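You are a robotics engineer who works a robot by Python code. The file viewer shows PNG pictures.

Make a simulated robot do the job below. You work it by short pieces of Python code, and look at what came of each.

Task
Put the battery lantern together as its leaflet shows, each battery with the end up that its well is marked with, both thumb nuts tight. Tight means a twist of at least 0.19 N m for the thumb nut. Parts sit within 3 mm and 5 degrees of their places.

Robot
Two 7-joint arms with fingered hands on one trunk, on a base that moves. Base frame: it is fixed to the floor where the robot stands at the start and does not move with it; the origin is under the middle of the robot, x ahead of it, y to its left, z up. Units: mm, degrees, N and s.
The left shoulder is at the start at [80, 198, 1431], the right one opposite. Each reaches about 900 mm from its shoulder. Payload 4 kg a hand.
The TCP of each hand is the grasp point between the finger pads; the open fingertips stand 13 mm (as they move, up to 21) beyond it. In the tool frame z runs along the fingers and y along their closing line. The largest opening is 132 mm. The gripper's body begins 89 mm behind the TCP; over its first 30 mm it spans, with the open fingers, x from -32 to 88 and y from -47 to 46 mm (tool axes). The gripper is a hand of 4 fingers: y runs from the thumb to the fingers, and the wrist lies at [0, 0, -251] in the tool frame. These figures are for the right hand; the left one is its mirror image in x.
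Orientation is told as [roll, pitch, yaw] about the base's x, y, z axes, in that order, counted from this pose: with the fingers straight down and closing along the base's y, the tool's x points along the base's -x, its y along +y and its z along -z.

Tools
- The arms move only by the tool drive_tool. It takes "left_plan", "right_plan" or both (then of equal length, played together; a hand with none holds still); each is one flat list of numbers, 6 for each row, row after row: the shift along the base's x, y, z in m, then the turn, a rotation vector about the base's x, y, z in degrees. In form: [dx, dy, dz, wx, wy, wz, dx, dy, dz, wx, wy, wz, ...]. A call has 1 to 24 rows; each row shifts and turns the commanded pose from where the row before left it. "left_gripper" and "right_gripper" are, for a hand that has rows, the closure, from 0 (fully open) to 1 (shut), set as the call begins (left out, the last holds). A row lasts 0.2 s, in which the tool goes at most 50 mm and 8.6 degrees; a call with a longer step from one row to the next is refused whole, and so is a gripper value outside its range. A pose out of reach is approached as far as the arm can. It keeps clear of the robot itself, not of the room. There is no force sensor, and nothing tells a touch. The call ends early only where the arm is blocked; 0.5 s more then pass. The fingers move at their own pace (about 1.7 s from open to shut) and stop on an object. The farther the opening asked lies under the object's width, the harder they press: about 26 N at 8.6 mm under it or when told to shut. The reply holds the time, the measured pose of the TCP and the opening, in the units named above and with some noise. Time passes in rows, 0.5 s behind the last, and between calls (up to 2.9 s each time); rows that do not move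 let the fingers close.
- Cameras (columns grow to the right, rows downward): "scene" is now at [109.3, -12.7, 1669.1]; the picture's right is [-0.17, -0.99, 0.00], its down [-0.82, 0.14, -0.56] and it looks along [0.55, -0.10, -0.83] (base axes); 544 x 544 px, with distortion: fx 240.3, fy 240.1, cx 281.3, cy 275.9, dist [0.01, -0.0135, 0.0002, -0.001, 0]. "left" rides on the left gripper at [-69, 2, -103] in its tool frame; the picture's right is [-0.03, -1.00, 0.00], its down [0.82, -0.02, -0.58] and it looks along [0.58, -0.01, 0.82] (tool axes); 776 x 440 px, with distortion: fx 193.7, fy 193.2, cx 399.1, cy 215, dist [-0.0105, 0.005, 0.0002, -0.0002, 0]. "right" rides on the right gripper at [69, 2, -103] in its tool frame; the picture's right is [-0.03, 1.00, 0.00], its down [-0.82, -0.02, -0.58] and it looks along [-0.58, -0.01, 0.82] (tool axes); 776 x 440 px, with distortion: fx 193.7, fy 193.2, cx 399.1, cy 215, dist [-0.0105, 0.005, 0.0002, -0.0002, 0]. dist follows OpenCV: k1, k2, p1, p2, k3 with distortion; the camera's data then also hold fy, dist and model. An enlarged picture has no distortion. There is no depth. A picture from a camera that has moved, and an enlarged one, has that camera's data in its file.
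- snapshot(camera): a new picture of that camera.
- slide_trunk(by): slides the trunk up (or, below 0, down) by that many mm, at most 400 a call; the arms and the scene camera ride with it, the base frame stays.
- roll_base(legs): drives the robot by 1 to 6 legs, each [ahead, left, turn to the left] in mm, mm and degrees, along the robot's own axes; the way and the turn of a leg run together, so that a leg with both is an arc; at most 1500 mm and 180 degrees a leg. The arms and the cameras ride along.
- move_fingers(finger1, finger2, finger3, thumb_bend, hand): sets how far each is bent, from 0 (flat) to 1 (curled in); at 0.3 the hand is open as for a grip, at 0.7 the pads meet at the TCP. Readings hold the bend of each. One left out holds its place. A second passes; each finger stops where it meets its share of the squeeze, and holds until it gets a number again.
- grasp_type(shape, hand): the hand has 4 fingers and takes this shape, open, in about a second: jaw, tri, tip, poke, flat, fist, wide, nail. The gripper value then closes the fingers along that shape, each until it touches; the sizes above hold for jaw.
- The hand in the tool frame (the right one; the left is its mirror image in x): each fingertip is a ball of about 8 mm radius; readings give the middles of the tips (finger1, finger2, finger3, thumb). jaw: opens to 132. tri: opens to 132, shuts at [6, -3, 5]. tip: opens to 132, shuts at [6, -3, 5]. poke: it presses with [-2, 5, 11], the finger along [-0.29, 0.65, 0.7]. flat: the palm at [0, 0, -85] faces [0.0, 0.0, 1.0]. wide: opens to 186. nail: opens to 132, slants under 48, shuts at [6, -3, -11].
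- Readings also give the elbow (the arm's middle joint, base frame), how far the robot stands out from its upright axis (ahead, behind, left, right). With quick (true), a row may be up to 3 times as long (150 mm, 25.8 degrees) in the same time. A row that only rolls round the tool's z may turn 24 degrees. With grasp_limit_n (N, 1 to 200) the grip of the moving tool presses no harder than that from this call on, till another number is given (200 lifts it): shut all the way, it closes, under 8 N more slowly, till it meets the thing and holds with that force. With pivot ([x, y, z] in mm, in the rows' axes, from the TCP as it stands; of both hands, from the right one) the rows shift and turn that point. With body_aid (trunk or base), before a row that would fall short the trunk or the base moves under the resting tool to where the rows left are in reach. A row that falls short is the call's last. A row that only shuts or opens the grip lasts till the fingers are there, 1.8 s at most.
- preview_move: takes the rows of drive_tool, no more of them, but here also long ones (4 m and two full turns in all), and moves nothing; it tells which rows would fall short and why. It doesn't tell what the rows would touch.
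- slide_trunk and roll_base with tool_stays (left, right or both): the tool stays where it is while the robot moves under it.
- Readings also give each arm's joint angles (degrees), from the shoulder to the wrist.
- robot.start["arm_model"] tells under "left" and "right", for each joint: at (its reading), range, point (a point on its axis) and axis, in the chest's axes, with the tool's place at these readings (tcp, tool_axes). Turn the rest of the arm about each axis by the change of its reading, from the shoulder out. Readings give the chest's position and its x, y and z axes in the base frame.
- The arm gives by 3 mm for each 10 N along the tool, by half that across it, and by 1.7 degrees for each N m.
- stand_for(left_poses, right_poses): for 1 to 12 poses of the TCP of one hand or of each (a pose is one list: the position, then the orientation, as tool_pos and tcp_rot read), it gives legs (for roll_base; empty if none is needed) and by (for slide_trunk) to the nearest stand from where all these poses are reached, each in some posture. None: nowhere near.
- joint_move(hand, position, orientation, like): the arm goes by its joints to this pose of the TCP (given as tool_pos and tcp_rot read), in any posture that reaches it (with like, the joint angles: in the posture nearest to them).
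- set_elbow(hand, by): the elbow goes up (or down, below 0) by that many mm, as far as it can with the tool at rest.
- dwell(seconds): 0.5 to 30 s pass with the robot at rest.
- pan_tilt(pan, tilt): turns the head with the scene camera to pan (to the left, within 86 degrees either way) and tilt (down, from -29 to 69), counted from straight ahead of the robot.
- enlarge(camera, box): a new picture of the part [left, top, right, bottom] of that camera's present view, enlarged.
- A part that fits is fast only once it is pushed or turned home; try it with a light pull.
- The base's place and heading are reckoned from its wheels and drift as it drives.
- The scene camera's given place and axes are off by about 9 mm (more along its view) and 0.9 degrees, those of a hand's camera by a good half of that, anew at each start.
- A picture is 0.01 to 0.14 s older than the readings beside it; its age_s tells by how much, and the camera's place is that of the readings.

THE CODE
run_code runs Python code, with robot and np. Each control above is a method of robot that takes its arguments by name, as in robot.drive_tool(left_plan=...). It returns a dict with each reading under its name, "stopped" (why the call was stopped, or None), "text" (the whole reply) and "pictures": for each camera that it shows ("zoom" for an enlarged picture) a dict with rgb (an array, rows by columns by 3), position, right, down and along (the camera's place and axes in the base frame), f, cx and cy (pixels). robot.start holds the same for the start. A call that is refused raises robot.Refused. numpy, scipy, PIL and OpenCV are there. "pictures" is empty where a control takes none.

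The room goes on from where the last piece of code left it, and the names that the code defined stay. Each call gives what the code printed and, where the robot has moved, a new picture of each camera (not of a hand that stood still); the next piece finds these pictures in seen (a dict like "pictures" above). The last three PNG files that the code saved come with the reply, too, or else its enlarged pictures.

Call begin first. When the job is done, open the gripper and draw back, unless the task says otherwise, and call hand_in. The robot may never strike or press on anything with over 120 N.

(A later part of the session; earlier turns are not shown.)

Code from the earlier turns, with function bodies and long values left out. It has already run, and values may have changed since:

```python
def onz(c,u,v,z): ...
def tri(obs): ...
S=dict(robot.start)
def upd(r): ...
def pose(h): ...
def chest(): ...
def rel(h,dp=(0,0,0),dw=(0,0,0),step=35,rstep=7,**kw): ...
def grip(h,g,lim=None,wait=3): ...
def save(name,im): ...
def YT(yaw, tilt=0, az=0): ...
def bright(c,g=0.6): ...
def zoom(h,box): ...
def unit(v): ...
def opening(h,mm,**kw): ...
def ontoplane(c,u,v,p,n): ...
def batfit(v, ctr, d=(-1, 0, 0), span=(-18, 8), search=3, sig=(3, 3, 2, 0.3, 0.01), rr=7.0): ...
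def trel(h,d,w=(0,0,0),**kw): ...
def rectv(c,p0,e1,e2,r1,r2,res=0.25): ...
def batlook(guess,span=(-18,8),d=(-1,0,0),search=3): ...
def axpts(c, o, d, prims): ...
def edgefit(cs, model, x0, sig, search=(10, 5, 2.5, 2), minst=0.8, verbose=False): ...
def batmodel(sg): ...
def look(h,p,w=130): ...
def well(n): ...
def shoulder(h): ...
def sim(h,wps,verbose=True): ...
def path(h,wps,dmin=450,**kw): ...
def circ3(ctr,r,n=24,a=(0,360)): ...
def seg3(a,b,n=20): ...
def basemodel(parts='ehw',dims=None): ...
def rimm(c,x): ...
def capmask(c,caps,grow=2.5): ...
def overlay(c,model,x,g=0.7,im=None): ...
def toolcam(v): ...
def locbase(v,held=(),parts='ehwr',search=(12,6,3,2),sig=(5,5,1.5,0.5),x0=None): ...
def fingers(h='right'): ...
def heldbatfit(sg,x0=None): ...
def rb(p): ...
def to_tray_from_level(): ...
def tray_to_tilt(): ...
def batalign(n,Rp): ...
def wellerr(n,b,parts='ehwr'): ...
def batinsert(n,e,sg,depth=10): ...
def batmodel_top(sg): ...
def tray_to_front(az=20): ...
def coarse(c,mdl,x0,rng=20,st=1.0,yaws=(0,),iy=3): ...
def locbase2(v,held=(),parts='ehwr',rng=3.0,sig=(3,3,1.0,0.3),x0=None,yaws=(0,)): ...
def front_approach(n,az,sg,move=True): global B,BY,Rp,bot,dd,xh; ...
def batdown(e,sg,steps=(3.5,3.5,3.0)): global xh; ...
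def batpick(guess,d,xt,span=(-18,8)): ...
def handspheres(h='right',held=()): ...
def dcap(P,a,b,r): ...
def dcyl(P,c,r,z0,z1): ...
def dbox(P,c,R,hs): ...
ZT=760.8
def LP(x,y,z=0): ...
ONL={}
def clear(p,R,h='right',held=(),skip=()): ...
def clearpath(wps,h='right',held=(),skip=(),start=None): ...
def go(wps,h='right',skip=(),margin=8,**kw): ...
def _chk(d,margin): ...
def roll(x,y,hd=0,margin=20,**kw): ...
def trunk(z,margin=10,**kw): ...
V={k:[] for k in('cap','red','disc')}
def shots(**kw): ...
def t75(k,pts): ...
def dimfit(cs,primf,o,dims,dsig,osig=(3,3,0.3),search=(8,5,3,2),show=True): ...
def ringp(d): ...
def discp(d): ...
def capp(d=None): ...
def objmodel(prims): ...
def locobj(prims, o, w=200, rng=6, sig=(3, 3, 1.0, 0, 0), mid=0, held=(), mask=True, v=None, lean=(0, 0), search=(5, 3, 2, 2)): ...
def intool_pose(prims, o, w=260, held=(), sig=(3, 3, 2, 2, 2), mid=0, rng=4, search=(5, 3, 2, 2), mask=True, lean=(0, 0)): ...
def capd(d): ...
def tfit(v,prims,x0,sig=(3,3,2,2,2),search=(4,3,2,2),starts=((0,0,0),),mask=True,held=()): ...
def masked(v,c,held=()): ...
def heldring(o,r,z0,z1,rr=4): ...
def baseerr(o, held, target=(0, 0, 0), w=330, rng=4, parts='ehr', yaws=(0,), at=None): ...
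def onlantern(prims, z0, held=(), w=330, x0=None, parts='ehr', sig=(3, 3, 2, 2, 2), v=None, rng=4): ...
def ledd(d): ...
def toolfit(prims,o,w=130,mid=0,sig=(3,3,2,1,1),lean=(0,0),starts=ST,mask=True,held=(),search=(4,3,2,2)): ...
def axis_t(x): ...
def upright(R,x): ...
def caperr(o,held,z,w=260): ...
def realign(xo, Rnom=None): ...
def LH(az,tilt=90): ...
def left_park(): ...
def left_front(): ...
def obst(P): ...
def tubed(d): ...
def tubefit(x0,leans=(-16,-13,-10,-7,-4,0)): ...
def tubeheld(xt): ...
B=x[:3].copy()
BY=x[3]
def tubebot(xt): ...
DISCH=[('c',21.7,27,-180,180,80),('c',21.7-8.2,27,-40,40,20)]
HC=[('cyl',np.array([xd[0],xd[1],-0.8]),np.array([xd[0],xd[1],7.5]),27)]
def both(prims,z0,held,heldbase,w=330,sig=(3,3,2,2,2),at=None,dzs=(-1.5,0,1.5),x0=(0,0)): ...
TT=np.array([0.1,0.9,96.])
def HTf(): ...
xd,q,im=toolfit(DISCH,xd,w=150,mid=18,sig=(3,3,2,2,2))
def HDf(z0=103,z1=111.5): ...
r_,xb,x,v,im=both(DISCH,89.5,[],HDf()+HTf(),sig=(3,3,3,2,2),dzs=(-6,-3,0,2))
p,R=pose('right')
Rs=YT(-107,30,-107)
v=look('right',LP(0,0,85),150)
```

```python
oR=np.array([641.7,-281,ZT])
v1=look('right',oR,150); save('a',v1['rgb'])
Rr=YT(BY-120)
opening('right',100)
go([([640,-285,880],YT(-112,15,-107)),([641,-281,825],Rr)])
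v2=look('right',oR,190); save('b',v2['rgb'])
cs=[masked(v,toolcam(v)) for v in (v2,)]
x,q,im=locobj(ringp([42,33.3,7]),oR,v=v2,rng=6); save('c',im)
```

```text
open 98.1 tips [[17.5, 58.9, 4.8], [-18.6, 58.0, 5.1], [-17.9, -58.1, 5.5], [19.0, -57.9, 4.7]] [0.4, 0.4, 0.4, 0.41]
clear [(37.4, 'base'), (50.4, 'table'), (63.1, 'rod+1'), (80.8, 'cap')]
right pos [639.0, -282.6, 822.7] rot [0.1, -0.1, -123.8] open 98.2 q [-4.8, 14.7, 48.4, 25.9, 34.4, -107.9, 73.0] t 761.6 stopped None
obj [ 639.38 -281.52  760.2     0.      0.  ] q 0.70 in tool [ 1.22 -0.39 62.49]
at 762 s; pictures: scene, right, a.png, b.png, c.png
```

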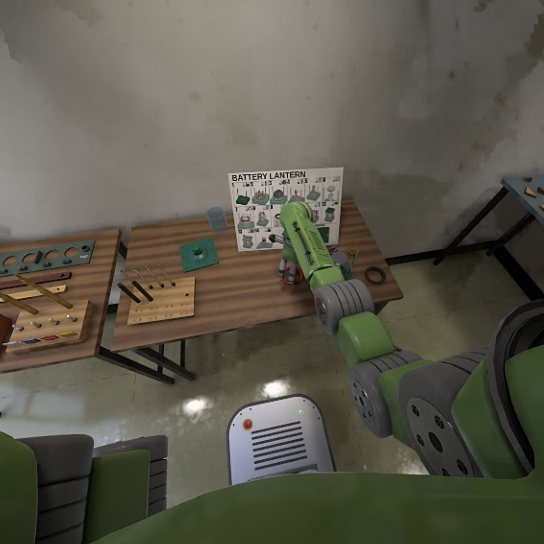

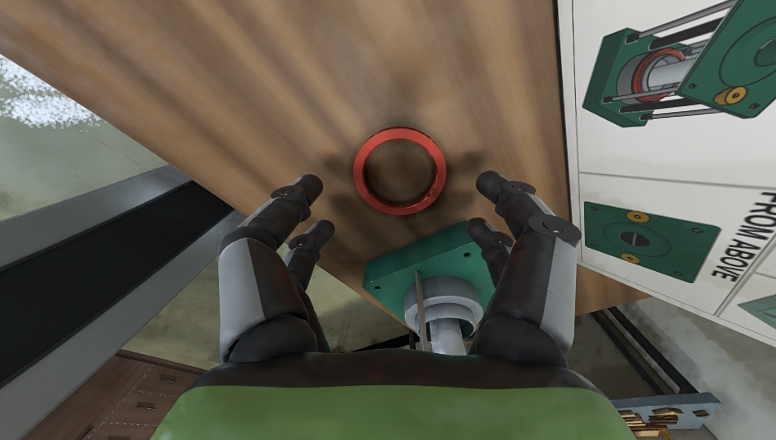

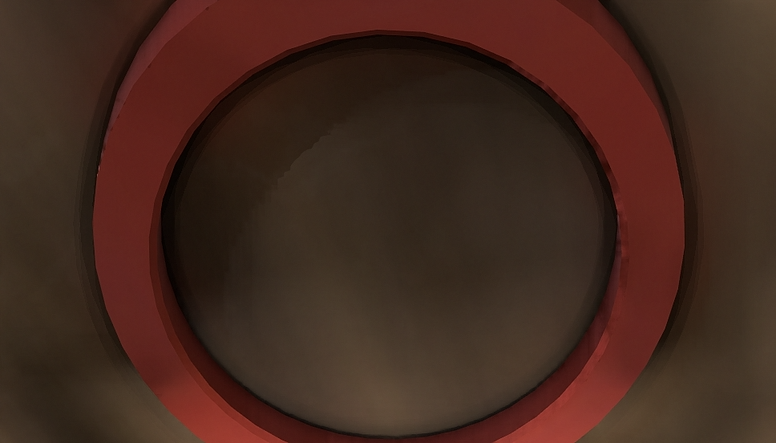

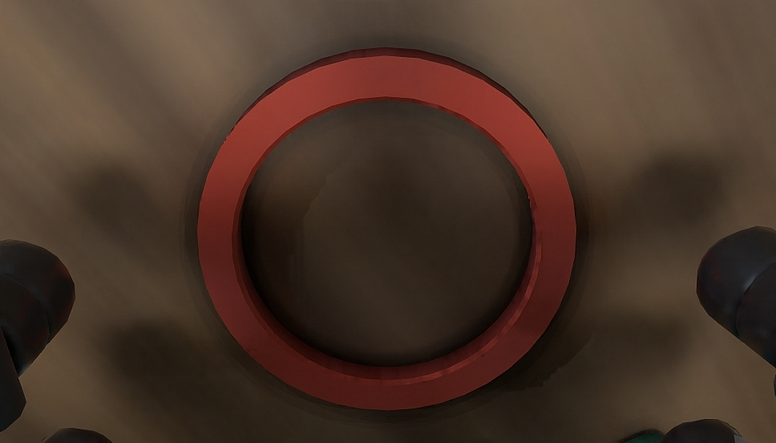

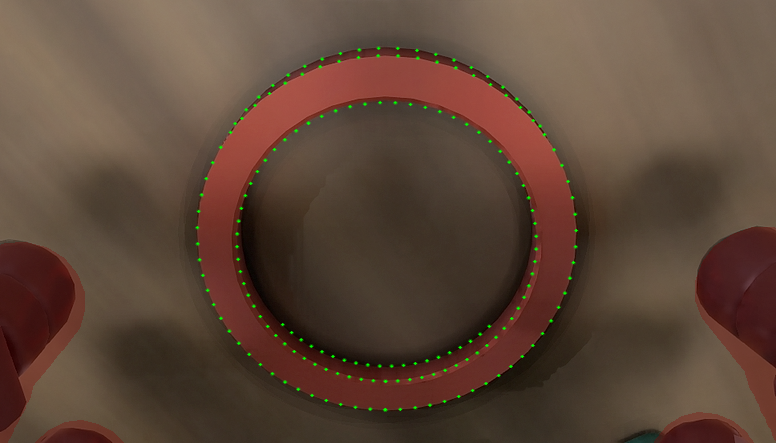

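```python
def ringp2(d):
    ro,ri,h=d
    return [('c',h,ro,-180,180,80),('c',h,ri,-180,180,80),('c',0,ro,-45,45,20)]
oR=x[:3].copy()
go([([oR[0],oR[1],792],Rr)],fix=1)
v3=look('right',oR,190)
cs=[masked(v,toolcam(v)) for v in (v2,v3)]
o,dR,ims=dimfit(cs,ringp2,oR,[42,34.3,7],[0.5,0.5,1.0],osig=(3,3,1)); save('a',ims[0]); save('b',ims[1])
```

```text
clear [(17.4, 'table'), (29.4, 'base'), (61.0, 'rod+1'), (68.3, 'leaflet')]
right pos [640.3, -281.7, 792.8] rot [-0.1, -0.3, -123.8] open 98.2 q [-4.9, 17.6, 42.3, 24.6, 31.7, -102.2, 70.4] t 762.8 stopped None
o [ 640.15 -281.23  760.37] dims [41.81 34.33  7.95] q 0.98
at 763 s; pictures: scene, right, a.png, b.png
```

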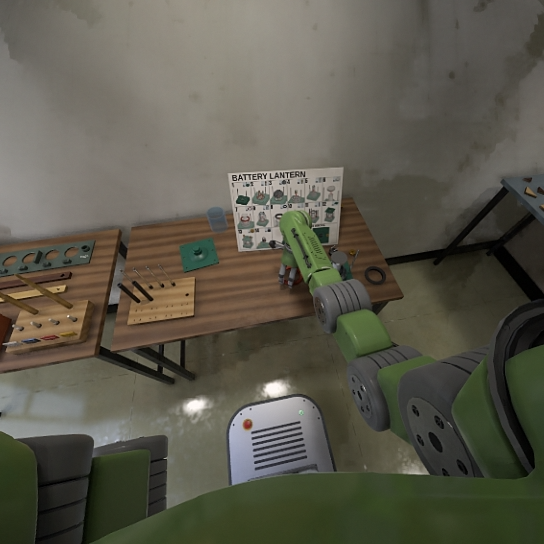

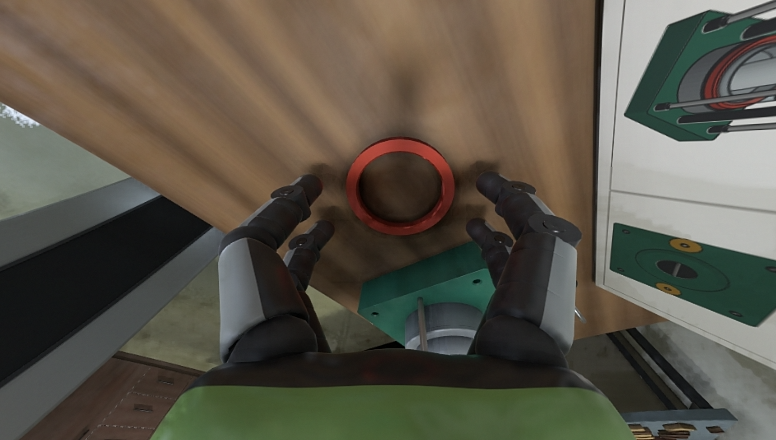

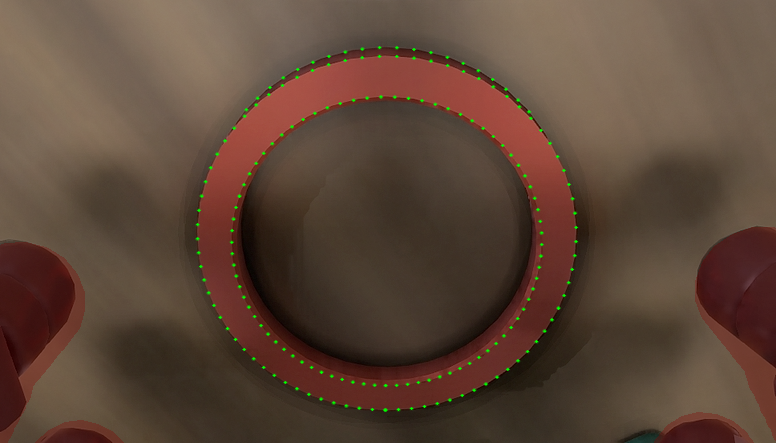

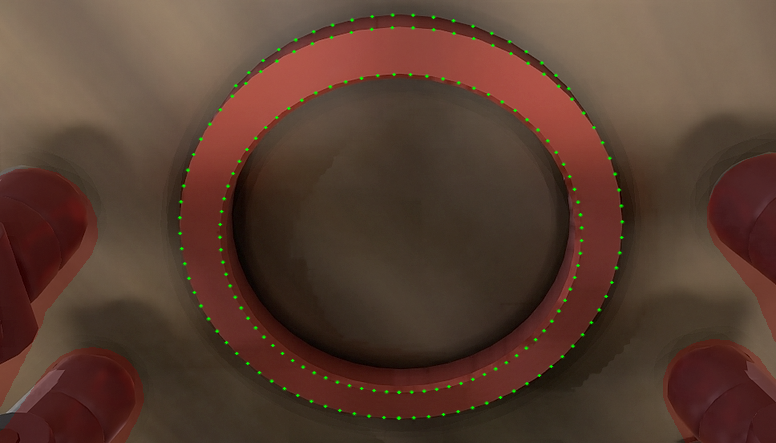

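```python
RINGP=ringp2(dR); oR=o.copy()
opening('right',86,lim=6)
x,q,im=locobj(RINGP,oR,w=190,rng=3,sig=(3,3,2,0,0))
p,R=pose('right'); d=x[:3]+[0,0,15]-p; print(d)
rel('right',d,step=6)
x,q,im=locobj(RINGP,oR,w=190,rng=3,sig=(3,3,2,0,0)); save('a',im)
```

```text
open 83.3 tips [[18.1, 50.3, 5.1], [-17.8, 50.0, 4.8], [-17.9, -50.1, 5.2], [19.2, -50.6, 5.4]] [0.44, 0.44, 0.44, 0.45]
obj [ 640.57 -281.03  760.43    0.      0.  ] q 0.98 in tool [ 0.98  0.08 32.27]
[  0.47   0.67 -17.27]
obj [ 640.12 -279.46  759.91    0.      0.  ] q 0.95 in tool [ 0.37  0.93 14.19]
at 766 s; pictures: scene, right, a.png
```

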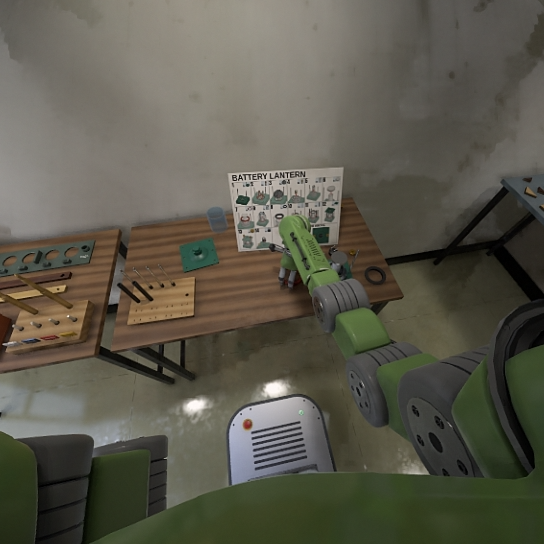

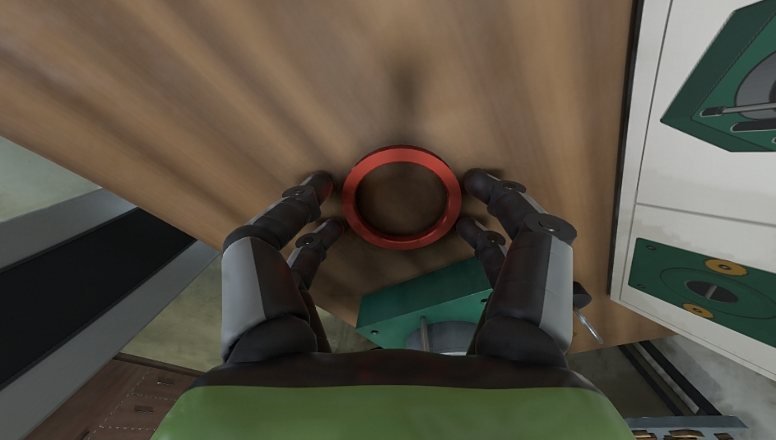

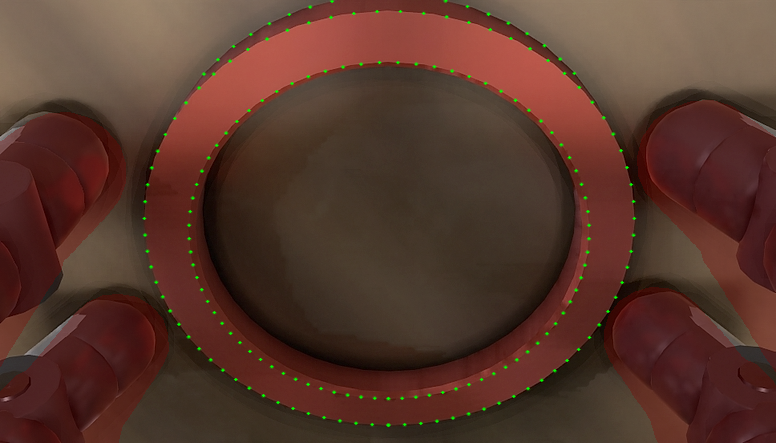

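```python
trel('right',[0,0.8,2.0],step=2)
x,q,im=locobj(RINGP,oR,w=200,rng=3,sig=(3,3,2,0,0)); print(S['right_fingertips'])
grip('right',0.55,lim=6)
x,q,im=locobj(RINGP,oR,w=200,rng=3,sig=(3,3,2,0,0))
rel('right',[0,0,16],step=4)
xr,q,im=toolfit(RINGP,[0,0,12.5],w=200,sig=(3,3,2,2,2)); save('a',im); print(S['right_fingertips'])
```

```text
obj [ 640.04 -281.06  760.96    0.      0.  ] q 0.97 in tool [-0.21 -0.47 13.55]
[[18.1, 50.3, 5.1], [-17.8, 50.0, 4.8], [-17.9, -50.1, 5.2], [19.2, -50.6, 5.4]]
open 70.9 tips [[18.4, 42.1, 4.8], [-17.6, 43.7, 4.5], [-17.9, -44.1, 4.5], [18.8, -43.6, 5.0]] [0.5, 0.49, 0.48, 0.48]
obj [ 639.77 -280.59  760.95    0.      0.  ] q 0.85 in tool [ 0.03 -1.33 13.45]
in tool [ 0.03 -1.53 13.87 -0.21 -0.11] q 0.86
[[18.4, 42.1, 4.8], [-18.3, 42.6, 5.8], [-17.9, -44.1, 4.5], [18.8, -43.6, 5.0]]
at 771 s; pictures: scene, right, a.png
```

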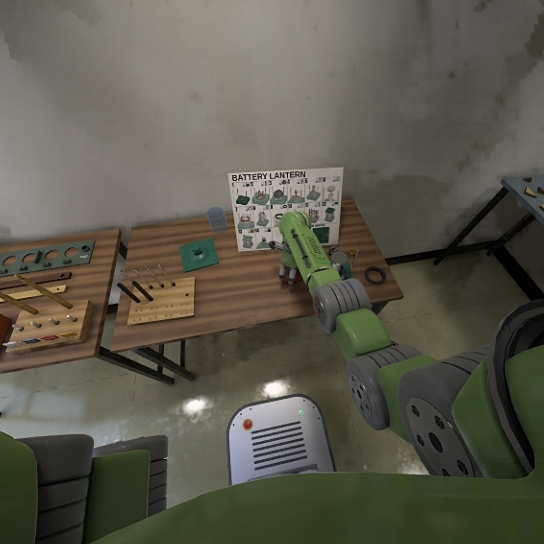

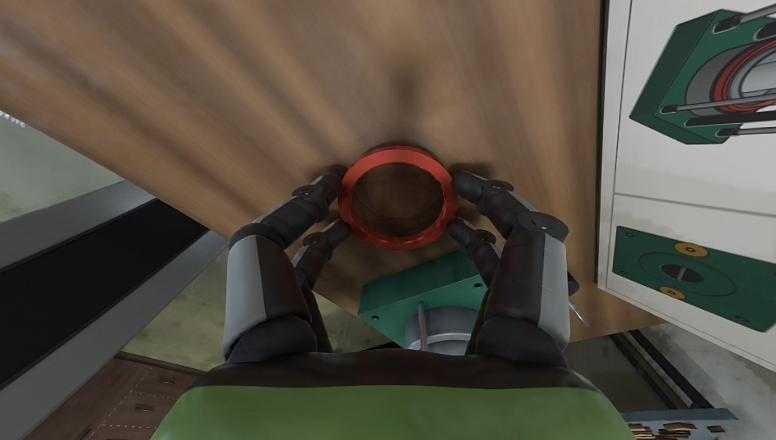

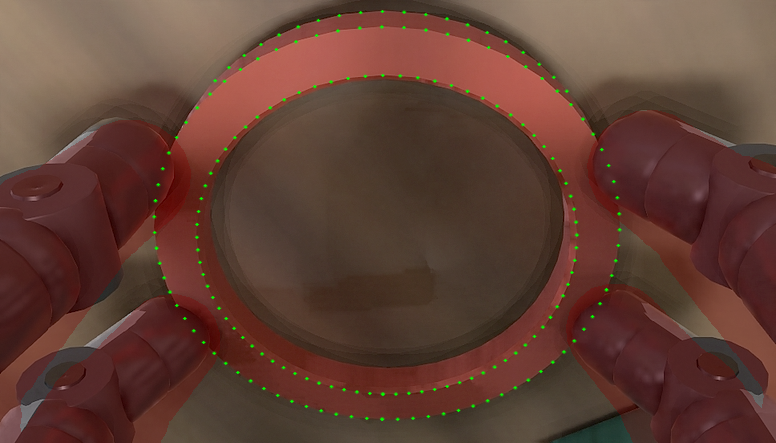

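```python
rel('right',[0,0,-11],step=4)
for i in range(3):
    xr,q,im=toolfit(RINGP,xr,w=200,sig=(3,3,2,2,2),starts=((0,0,0),)); print(S['time'] if 'time' in S else '')
    upd(robot.dwell(seconds=3))
xr,q,im=toolfit(RINGP,xr,w=200,sig=(3,3,2,2,2),starts=((0,0,0),)); save('a',im)
```

```text
in tool [ 0.03 -1.53 13.89 -0.28 -0.15] q 0.84

in tool [ 0.05 -1.53 13.88 -0.29 -0.18] q 0.84

in tool [ 0.04 -1.54 13.89 -0.28 -0.16] q 0.83

in tool [ 0.04 -1.54 13.89 -0.29 -0.15] q 0.83
at 781 s; pictures: scene, right, a.png
```

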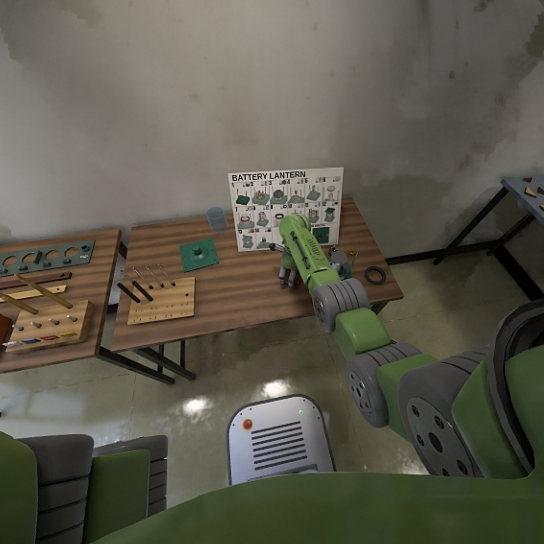

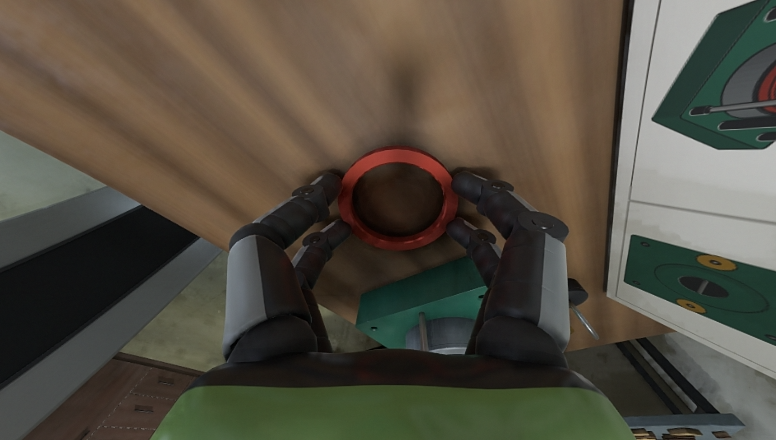

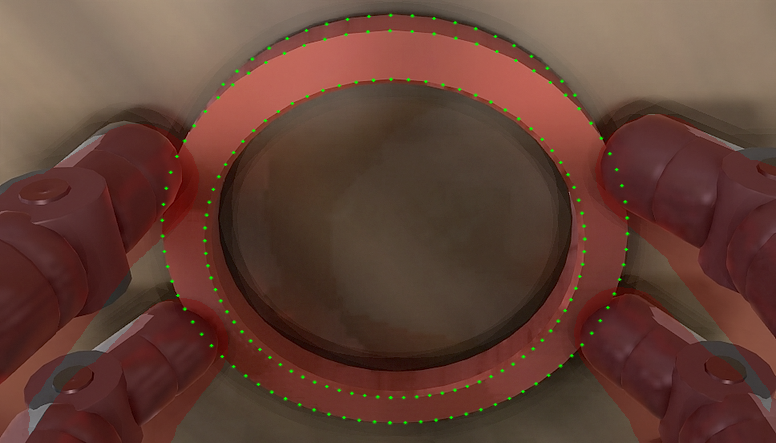

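```python
HELD=heldring(xr[:2],42,xr[2]-8,xr[2])
print(clear(LP(0,0,25.3+13.9),Rr,held=HELD)[:8])
p,R=pose('right')
go([(p+[0,0,60],Rr),([640,-290,985],Rr),(LP(0,0,189),Rr),(LP(0,0,135)-Rr@[xr[0],xr[1],0],Rr)],skip=['table'],step=18,fix=1)
xr,q,im=toolfit(RINGP,xr,w=200,sig=(3,3,2,2,2),starts=((0,0,0),))
def ringmask(xr,ro=42,h=8): return heldring(xr[:2],ro+0.3,xr[2]-h,xr[2],rr=4.6)
e,x,im=baseerr(xr[:3],ringmask(xr)+HDf()+HTf(),target=(0,0,121),w=330); save('a',im)
```

```text
[(-0.5, 'capring'), (-0.2, 'cap'), (5.5, 'disc'), (12.4, 'rod+1'), (13.5, 'rod-1'), (16.5, 'tube'), (23.5, 'led'), (25.1, 'base')]
clear [(12.9, 'rod+1'), (13.1, 'disc'), (13.2, 'rod-1'), (32.8, 'base')]
right pos [596.2, -431.9, 931.3] rot [0.2, 0.1, -123.8] open 70.9 q [13.0, 1.0, 74.4, 28.7, 47.7, -130.8, 68.3] t 790.0 stopped None
in tool [ 0.27 -1.78 15.   -1.5  -0.38] q 0.84
base [ 596.32 -430.75  796.66   -3.71] q 0.56 err [ 1.38 -0.06  1.36]
at 790 s; pictures: scene, right, a.png
```

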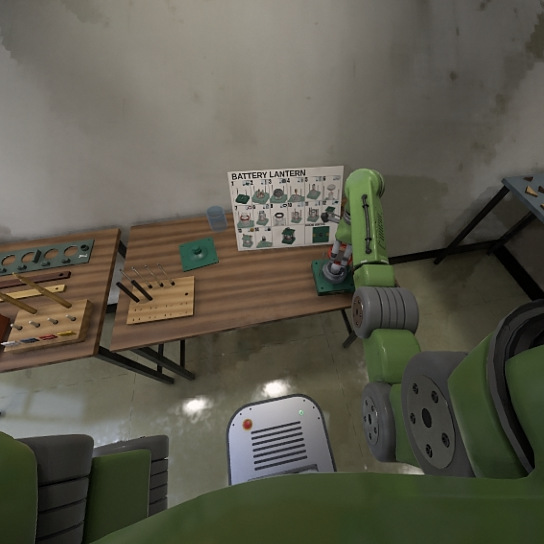

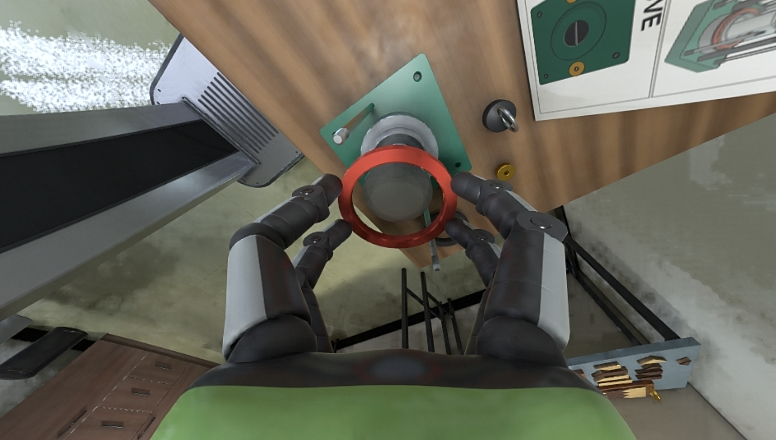

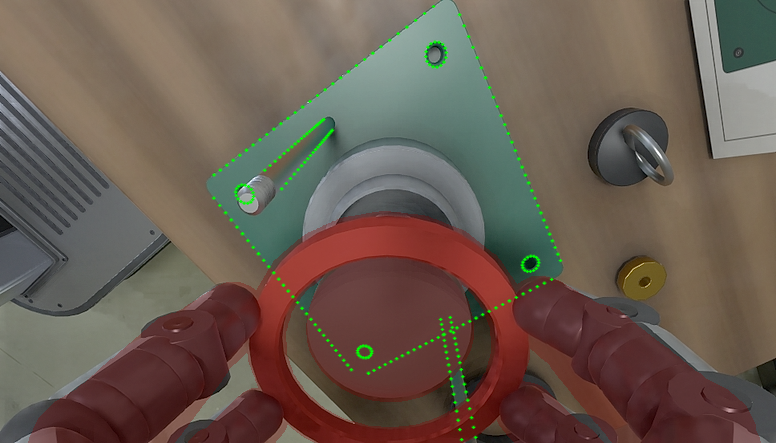

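```python
B[:2]=x[:2]
rel('right',[e[0],e[1],e[2]-78],step=20)
xr,q,im=toolfit(RINGP,xr,w=200,sig=(3,3,2,2,2),starts=((0,0,0),(0,0,1)),held=HDf()+HTf()); save('b',im)
e,x,im=baseerr(xr[:3],ringmask(xr)+HDf()+HTf(),target=(0,0,43),w=300); save('a',im)
```

```text
in tool [ 0.28 -1.92 15.26 -1.84 -0.57] q 0.56
base [ 595.79 -430.59  796.5    -3.84] q 0.31 err [ 1.37 -0.02  0.65]
at 792 s; pictures: scene, right, b.png, a.png
```

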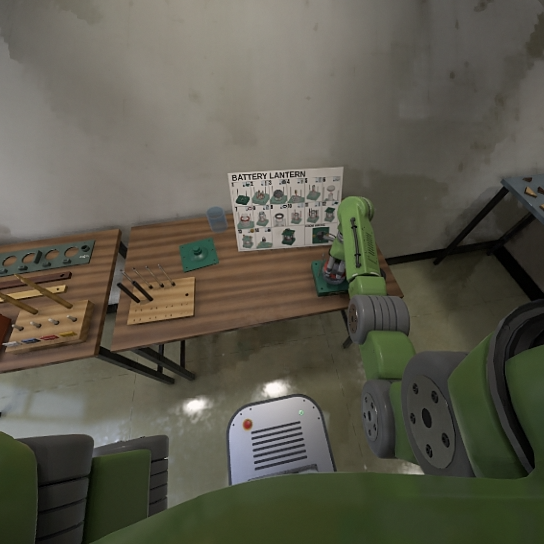

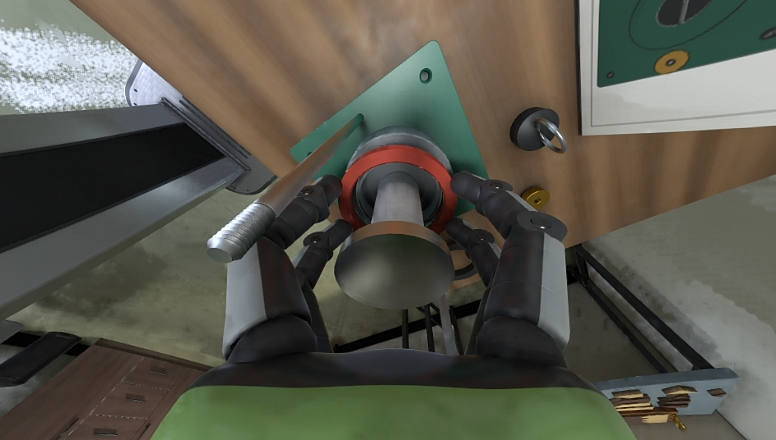

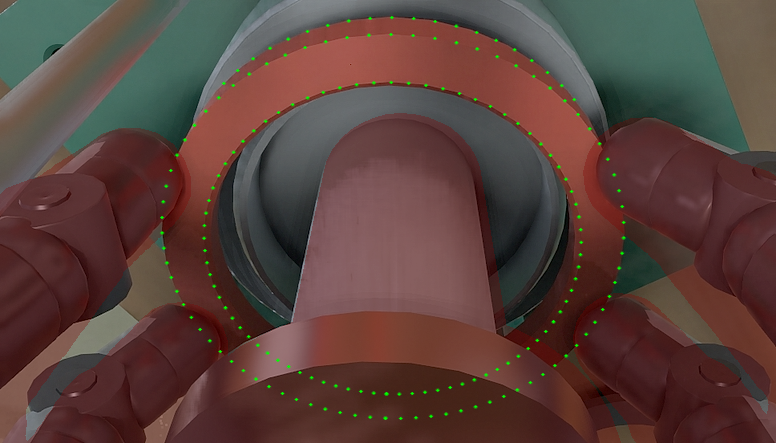

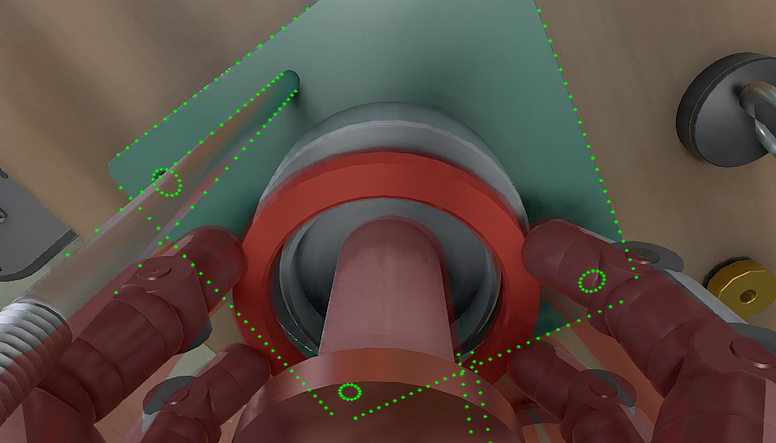

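```python
rel('right',[1.3,-0.1,-1.5])
xr,q,im=toolfit(RINGP,xr,w=200,sig=(3,3,2,2,2),starts=((0,0,0),(0,0,1)),held=HDf()+HTf()); save('b',im)
e,x,im=baseerr(xr[:3],ringmask(xr)+HDf()+HTf(),target=(0,0,25.3),w=300)
if np.linalg.norm(e[:2])<0.7:
    rel('right',[e[0]*0.7,e[1]*0.7,-8],step=3)
    xr,q,im=toolfit(RINGP,xr,w=200,sig=(3,3,2,2,2),starts=((0,0,0),(0,0,-1.5)),held=HDf()+HTf()); save('b',im)
    e,x,im=baseerr(xr[:3],ringmask(xr)+HDf()+HTf(),target=(0,0,25.3),w=300)
save('a',im)
```

```text
in tool [ 0.29 -1.91 15.26 -1.88 -0.57] q 0.57
base [ 595.89 -431.05  796.55   -3.94] q 0.31 err [ -0.77   0.51 -15.7 ]
at 792 s; pictures: scene, b.png, a.png
```

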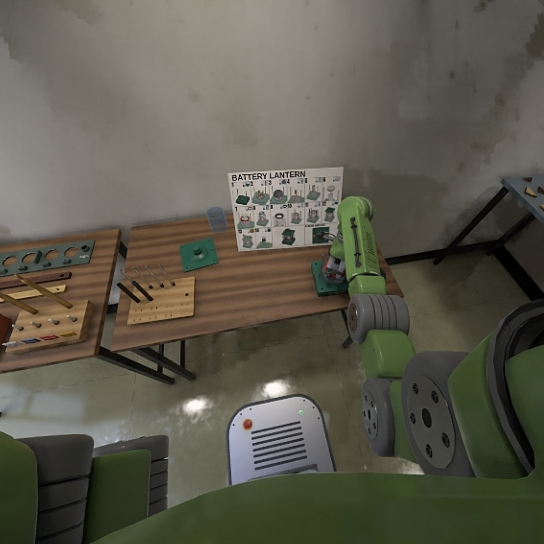

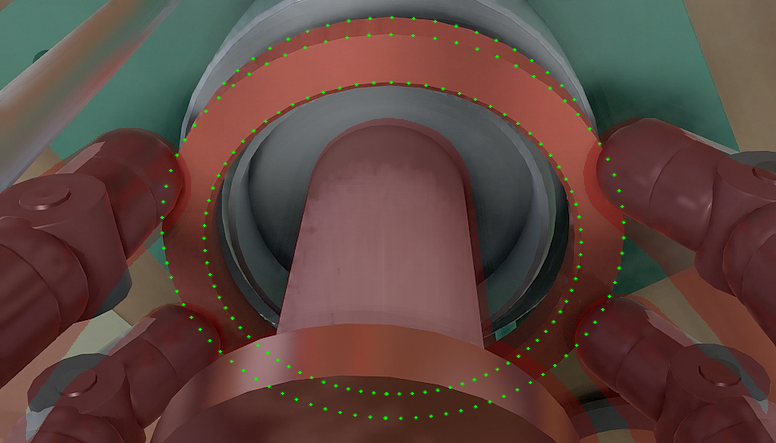

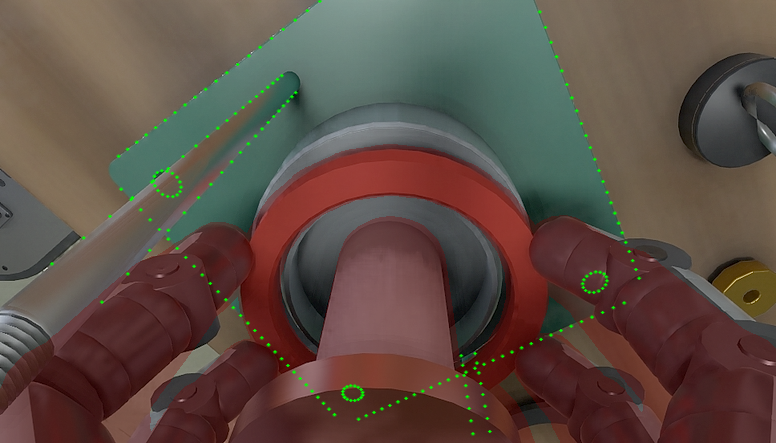

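```python
rel('right',[-0.55,0.4,-1])
rel('right',[0,0,-7],step=3)
xr,q,im=toolfit(RINGP,xr,w=200,sig=(3,3,2,2,2),starts=((0,0,0),(0,0,-1.5)),held=HDf()+HTf()); save('b',im)
e,x,im=baseerr(xr[:3],ringmask(xr)+HDf()+HTf(),target=(0,0,25.3),w=300)
save('a',im)
```

```text
in tool [ 0.35 -1.66 15.5  -2.02 -0.56] q 0.63
base [ 595.24 -430.88  795.72   -3.89] q 0.30 err [-0.25 -0.01 -7.38]
at 794 s; pictures: scene, right, b.png, a.png
```

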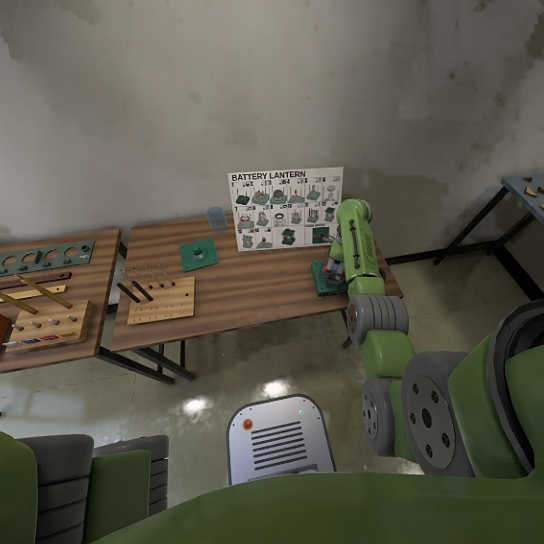

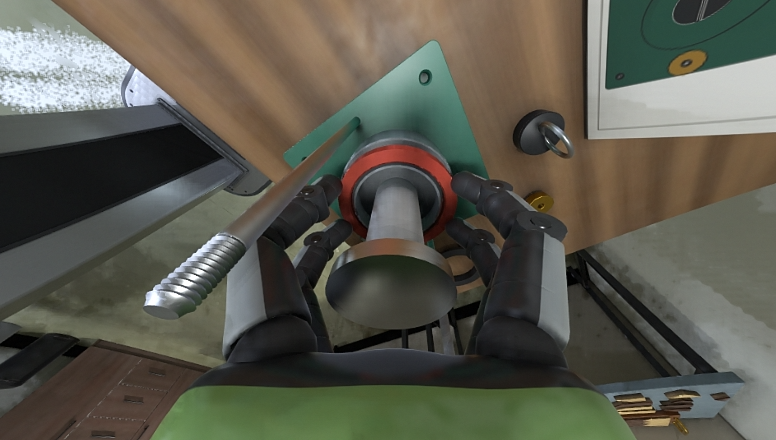

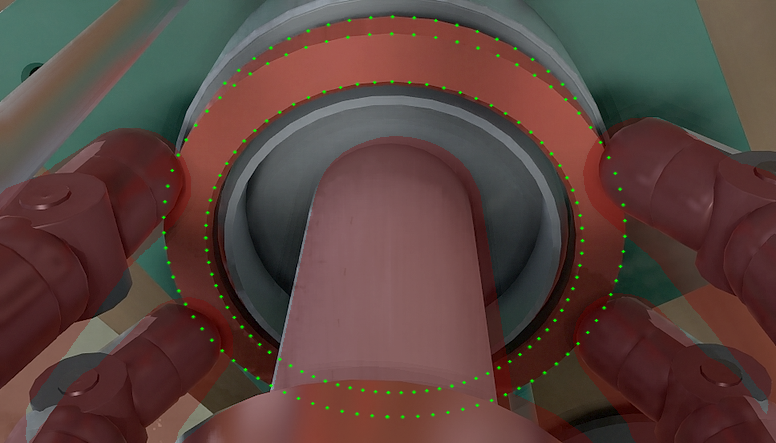

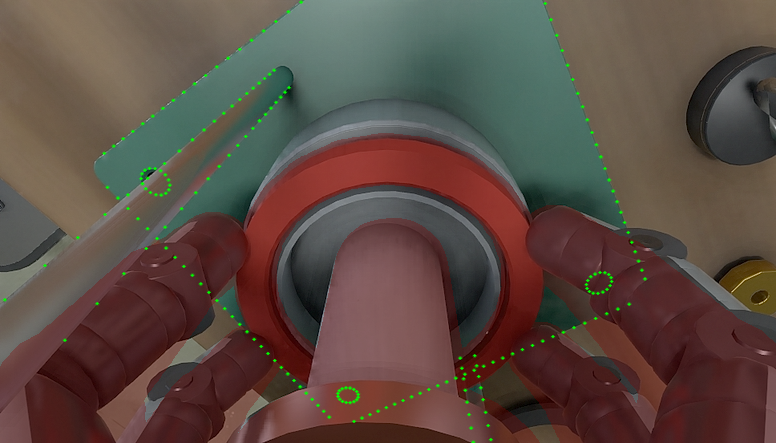

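```python
rel('right',[0,0,-7.3],step=3)
xr,q,im=toolfit(RINGP,xr,w=200,sig=(3,3,2,2,2),starts=((0,0,0),(0,0,-1.5)),held=HDf()+HTf())
e,x,im=baseerr(xr[:3],ringmask(xr)+HDf()+HTf(),target=(0,0,25.3),w=300)
opening('right',90)
HELD=[]
ONL['red']=(0,0,42,33.5)
p,R=pose('right')
go([(p+[0,0,60],R)],skip=['red','cap','capring'],margin=3,step=15)
r_,xb,x,v,im=both(RINGP,25.3,HDf()+HTf(),[],sig=(3,3,3,2,2)); save('a',im)
```

```text
in tool [ 0.04 -1.87 15.33  0.   -0.22] q 0.59
base [ 595.72 -431.66  795.13   -3.79] q 0.30 err [-0.3  -0.16 -0.95]
open 88.3 tips [[18.2, 53.0, 6.0], [-19.1, 53.3, 5.2], [-17.5, -53.1, 5.3], [18.1, -53.7, 5.4]] [0.43, 0.43, 0.43, 0.44]
clear [(11.2, 'disc'), (14.0, 'rod+1'), (14.6, 'rod-1'), (27.9, 'tube')]
right pos [596.3, -430.8, 894.9] rot [-0.1, 0.1, -123.7] open 88.1 q [12.7, 1.6, 69.0, 28.9, 43.1, -123.7, 64.0] t 799.1 stopped None
base [ 594.46 -430.77  795.52   -3.59] q 0.54 | part on base [ 0.35  0.31 27.05] lean [0.15 0.08] q 0.58
at 799 s; pictures: scene, right, a.png
```

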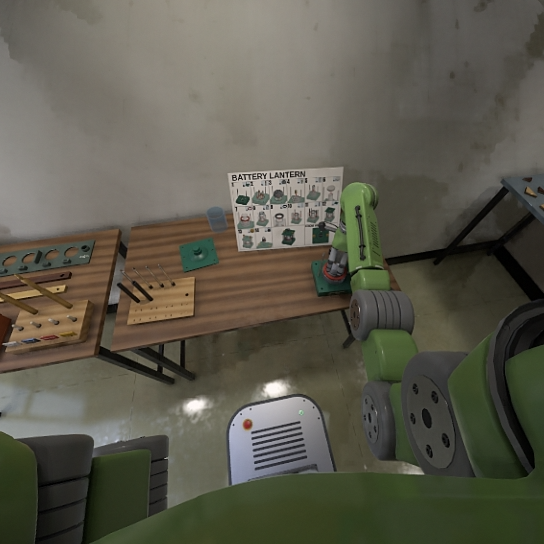

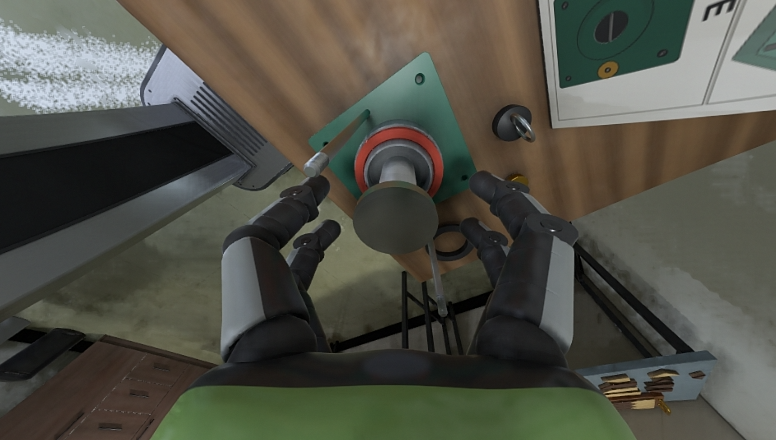

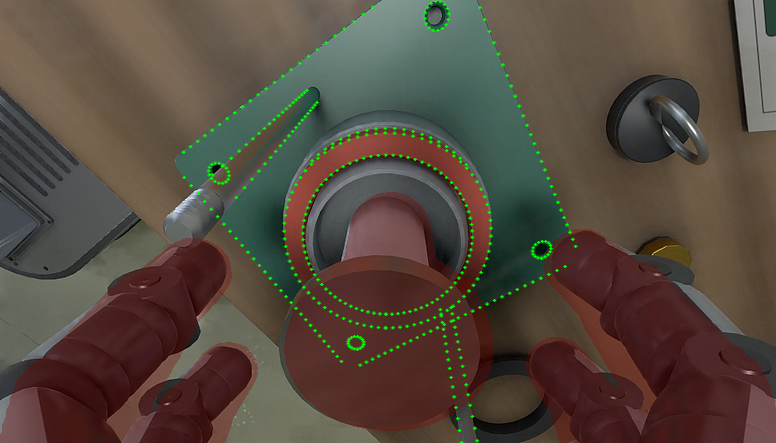

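```python
p,R=pose('right')
go([(p*[1,1,0]+[0,0,1010],R),([640,-330,1040],YT(-120))],skip=['red'],step=25)
z=zoom('scene',[200,160,350,270]); save('a',z['rgb'])
z=zoom('scene',[100,280,380,470]); save('b',bright(z['rgb']) if False else z['rgb'])
print({k:v for k,v in S.items() if 'out' in k or 'stand' in k})
```

```text
clear [(20.7, 'disc'), (29.0, 'rod-1'), (29.3, 'rod+1'), (32.0, 'tube')]
right pos [641.7, -328.9, 1040.8] rot [-0.2, -0.3, -120.0] open 88.1 q [0.5, 19.2, 80.9, 9.4, 55.0, -141.6, 84.5] t 802.4 stopped None
{'stands out': [672.0, 275.0, 744.0, 275.0], "right joints allow a turn about the tool's z of": [90.0, -270.0], "left joints allow a turn about the tool's z of": [280.0, -80.0], 'right hand out of reach, approached as far as the arm can': 'row 1'}
at 802 s; pictures: scene, right, a.png, b.png
```

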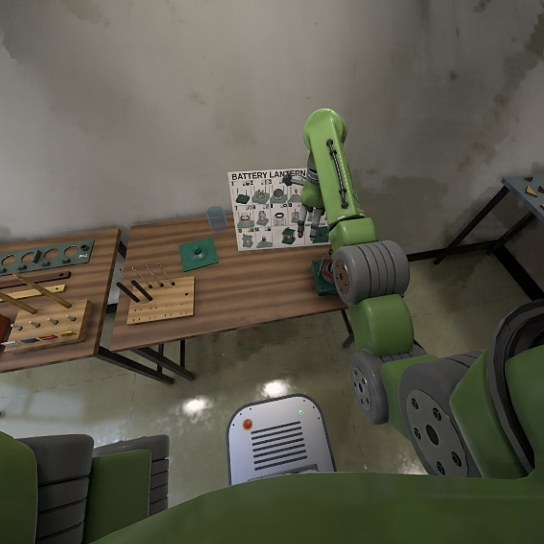

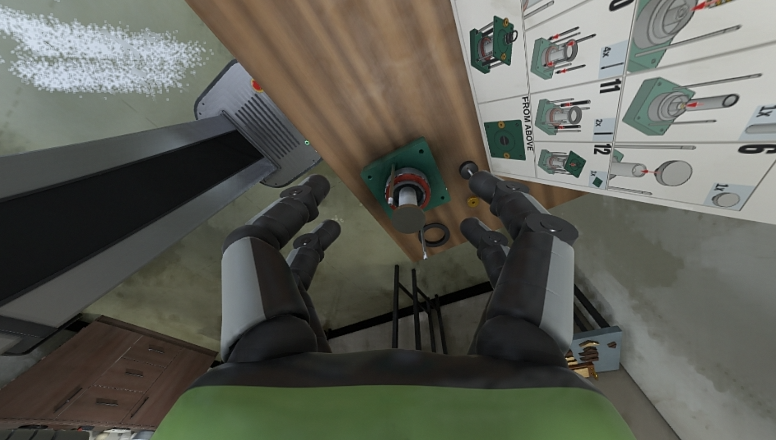

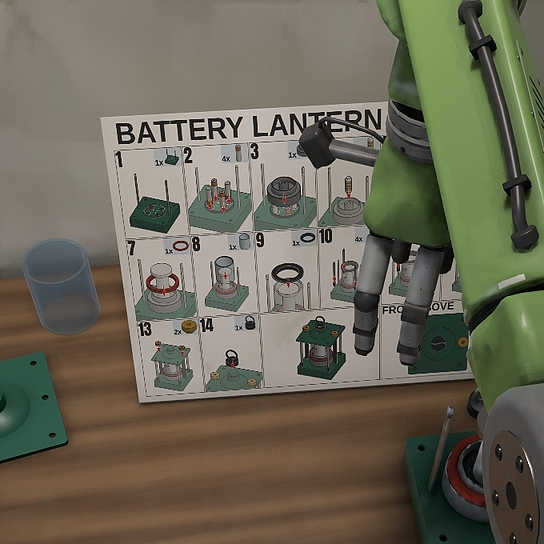

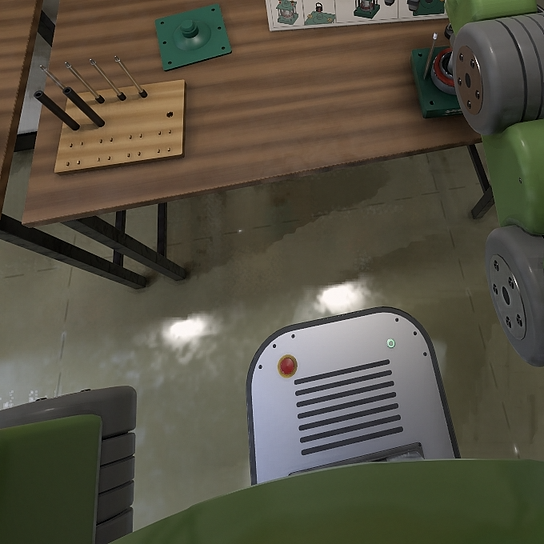

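```python
sc=seen['scene']; rc=seen['right']
P=tri([sc,rc],[(247,424),(258,85)]) if False else None
try:
    print(tri(sc,(247,424),rc,(258,85)))
except Exception as ex: print(ex)
```

```text
tri() takes 1 positional argument but 4 were given
at 802 s; pictures: none, as the robot has not moved
```

```python
P,e=tri([(sc,247,424),(rc,258,85)]); print(P,e)
for uv in [(222,112),(265,165),(232,113),(278,168),(195,100),(232,60),(323,160)]: print(uv,onz(rc,*uv,P[2]-15)-chest()[0]*[1,1,0])
z=zoom('right',[130,40,400,200]); save('a',z['rgb'])
```

```text
[189.94   8.69 231.03] [np.float64(6.798353227451958), np.float64(6.7983532274519805)]
(222, 112) [-86.31 151.95 216.03]
(265, 165) [-133.63  -96.92  216.03]
(232, 113) [-53.23 127.23 216.03]
(278, 168) [ -90.95 -141.58  216.03]
(195, 100) [-138.54  235.69  216.03]
(232, 60) [117.15 231.81 216.03]
(323, 160) [ 133.14 -230.41  216.03]
at 802 s; pictures: a.png
```

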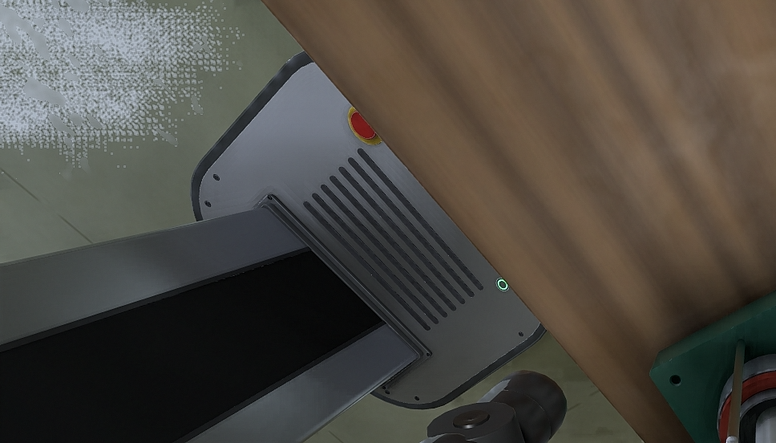

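```python
go([(rb([540,-60,1010]),YT(-100)),(rb([500,50,960]),YT(-90))])
print(S['left_elbow'],pose('left'))
p,R=pose('left'); print(clearpath([(p+[300,115,0],R)],'left'))
roll(200,-10)
```

```text
clear [(105.1, 'rod+1'), (139.9, 'disc'), (159.7, 'tube'), (168.2, 'rod-1')]
right pos [548.1, -75.7, 959.8] rot [0.0, -0.1, -90.4] open 88.1 q [-30.6, 4.4, 79.8, 19.6, 47.4, -130.6, 78.3] t 806.5 stopped None
[124.3, 221.9, 1101.8] (array([121.3, 529.5, 824.9]), array([[-0.53, -0.85,  0.  ],
       [-0.85,  0.53, -0.  ],
       [ 0.  , -0.  , -1.  ]]))
[(21.4, 'ltable'), (58.0, 'lstuff'), (195.9, 'table'), (282.1, 'tray')]
robot [194.8, -11.6, -0.5] [198.9, -8.4, 1323.3] None
at 809 s; pictures: scene, right, left
```

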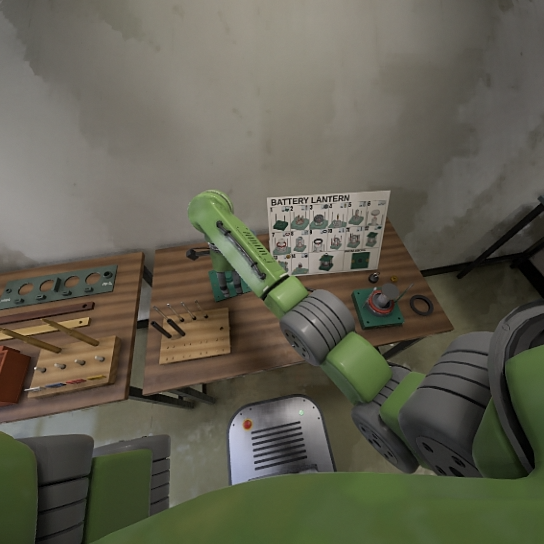

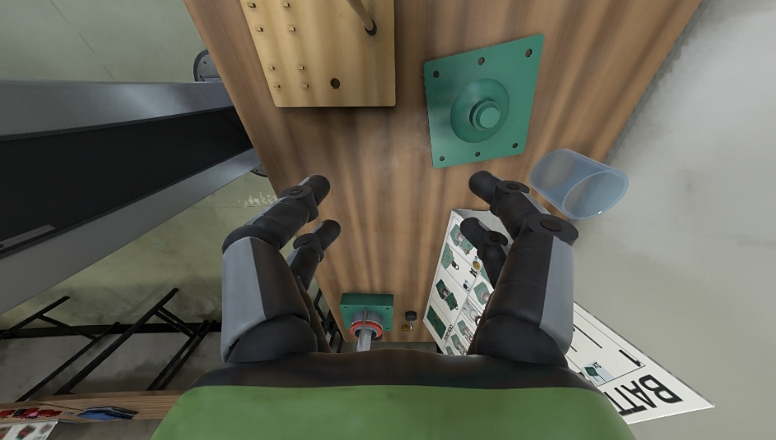

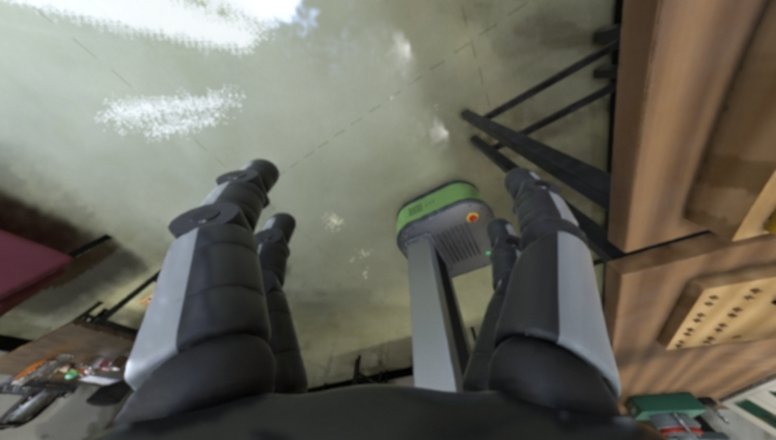

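```python
V['globe']=[]; V['top']=[]
shots(globe=([955,-15,805],200),top=([812,75,775],260))
save('a',V['globe'][0]['rgb']); save('b',V['top'][0]['rgb'])
p,R=pose('left'); print(sim('left',[(p+[-120,-15,20],R)],False))
path('left',[(p+[-120,-15,20],R)],fix=0,step=30)
```

```text
{'dmin': 513, 'dmax': 516, 'J2min': -5, 'J6min': 114, 'J7': (81, 91), 'err': np.float64(0.0)}
left pos [151.9, 628.5, 845.3] rot [-0.2, 0.0, 58.0] open 131.9 q [106.1, -4.3, 65.8, 33.5, 39.2, -116.7, 81.1] t 810.4 stopped None
at 810 s; pictures: scene, left, a.png, b.png
```

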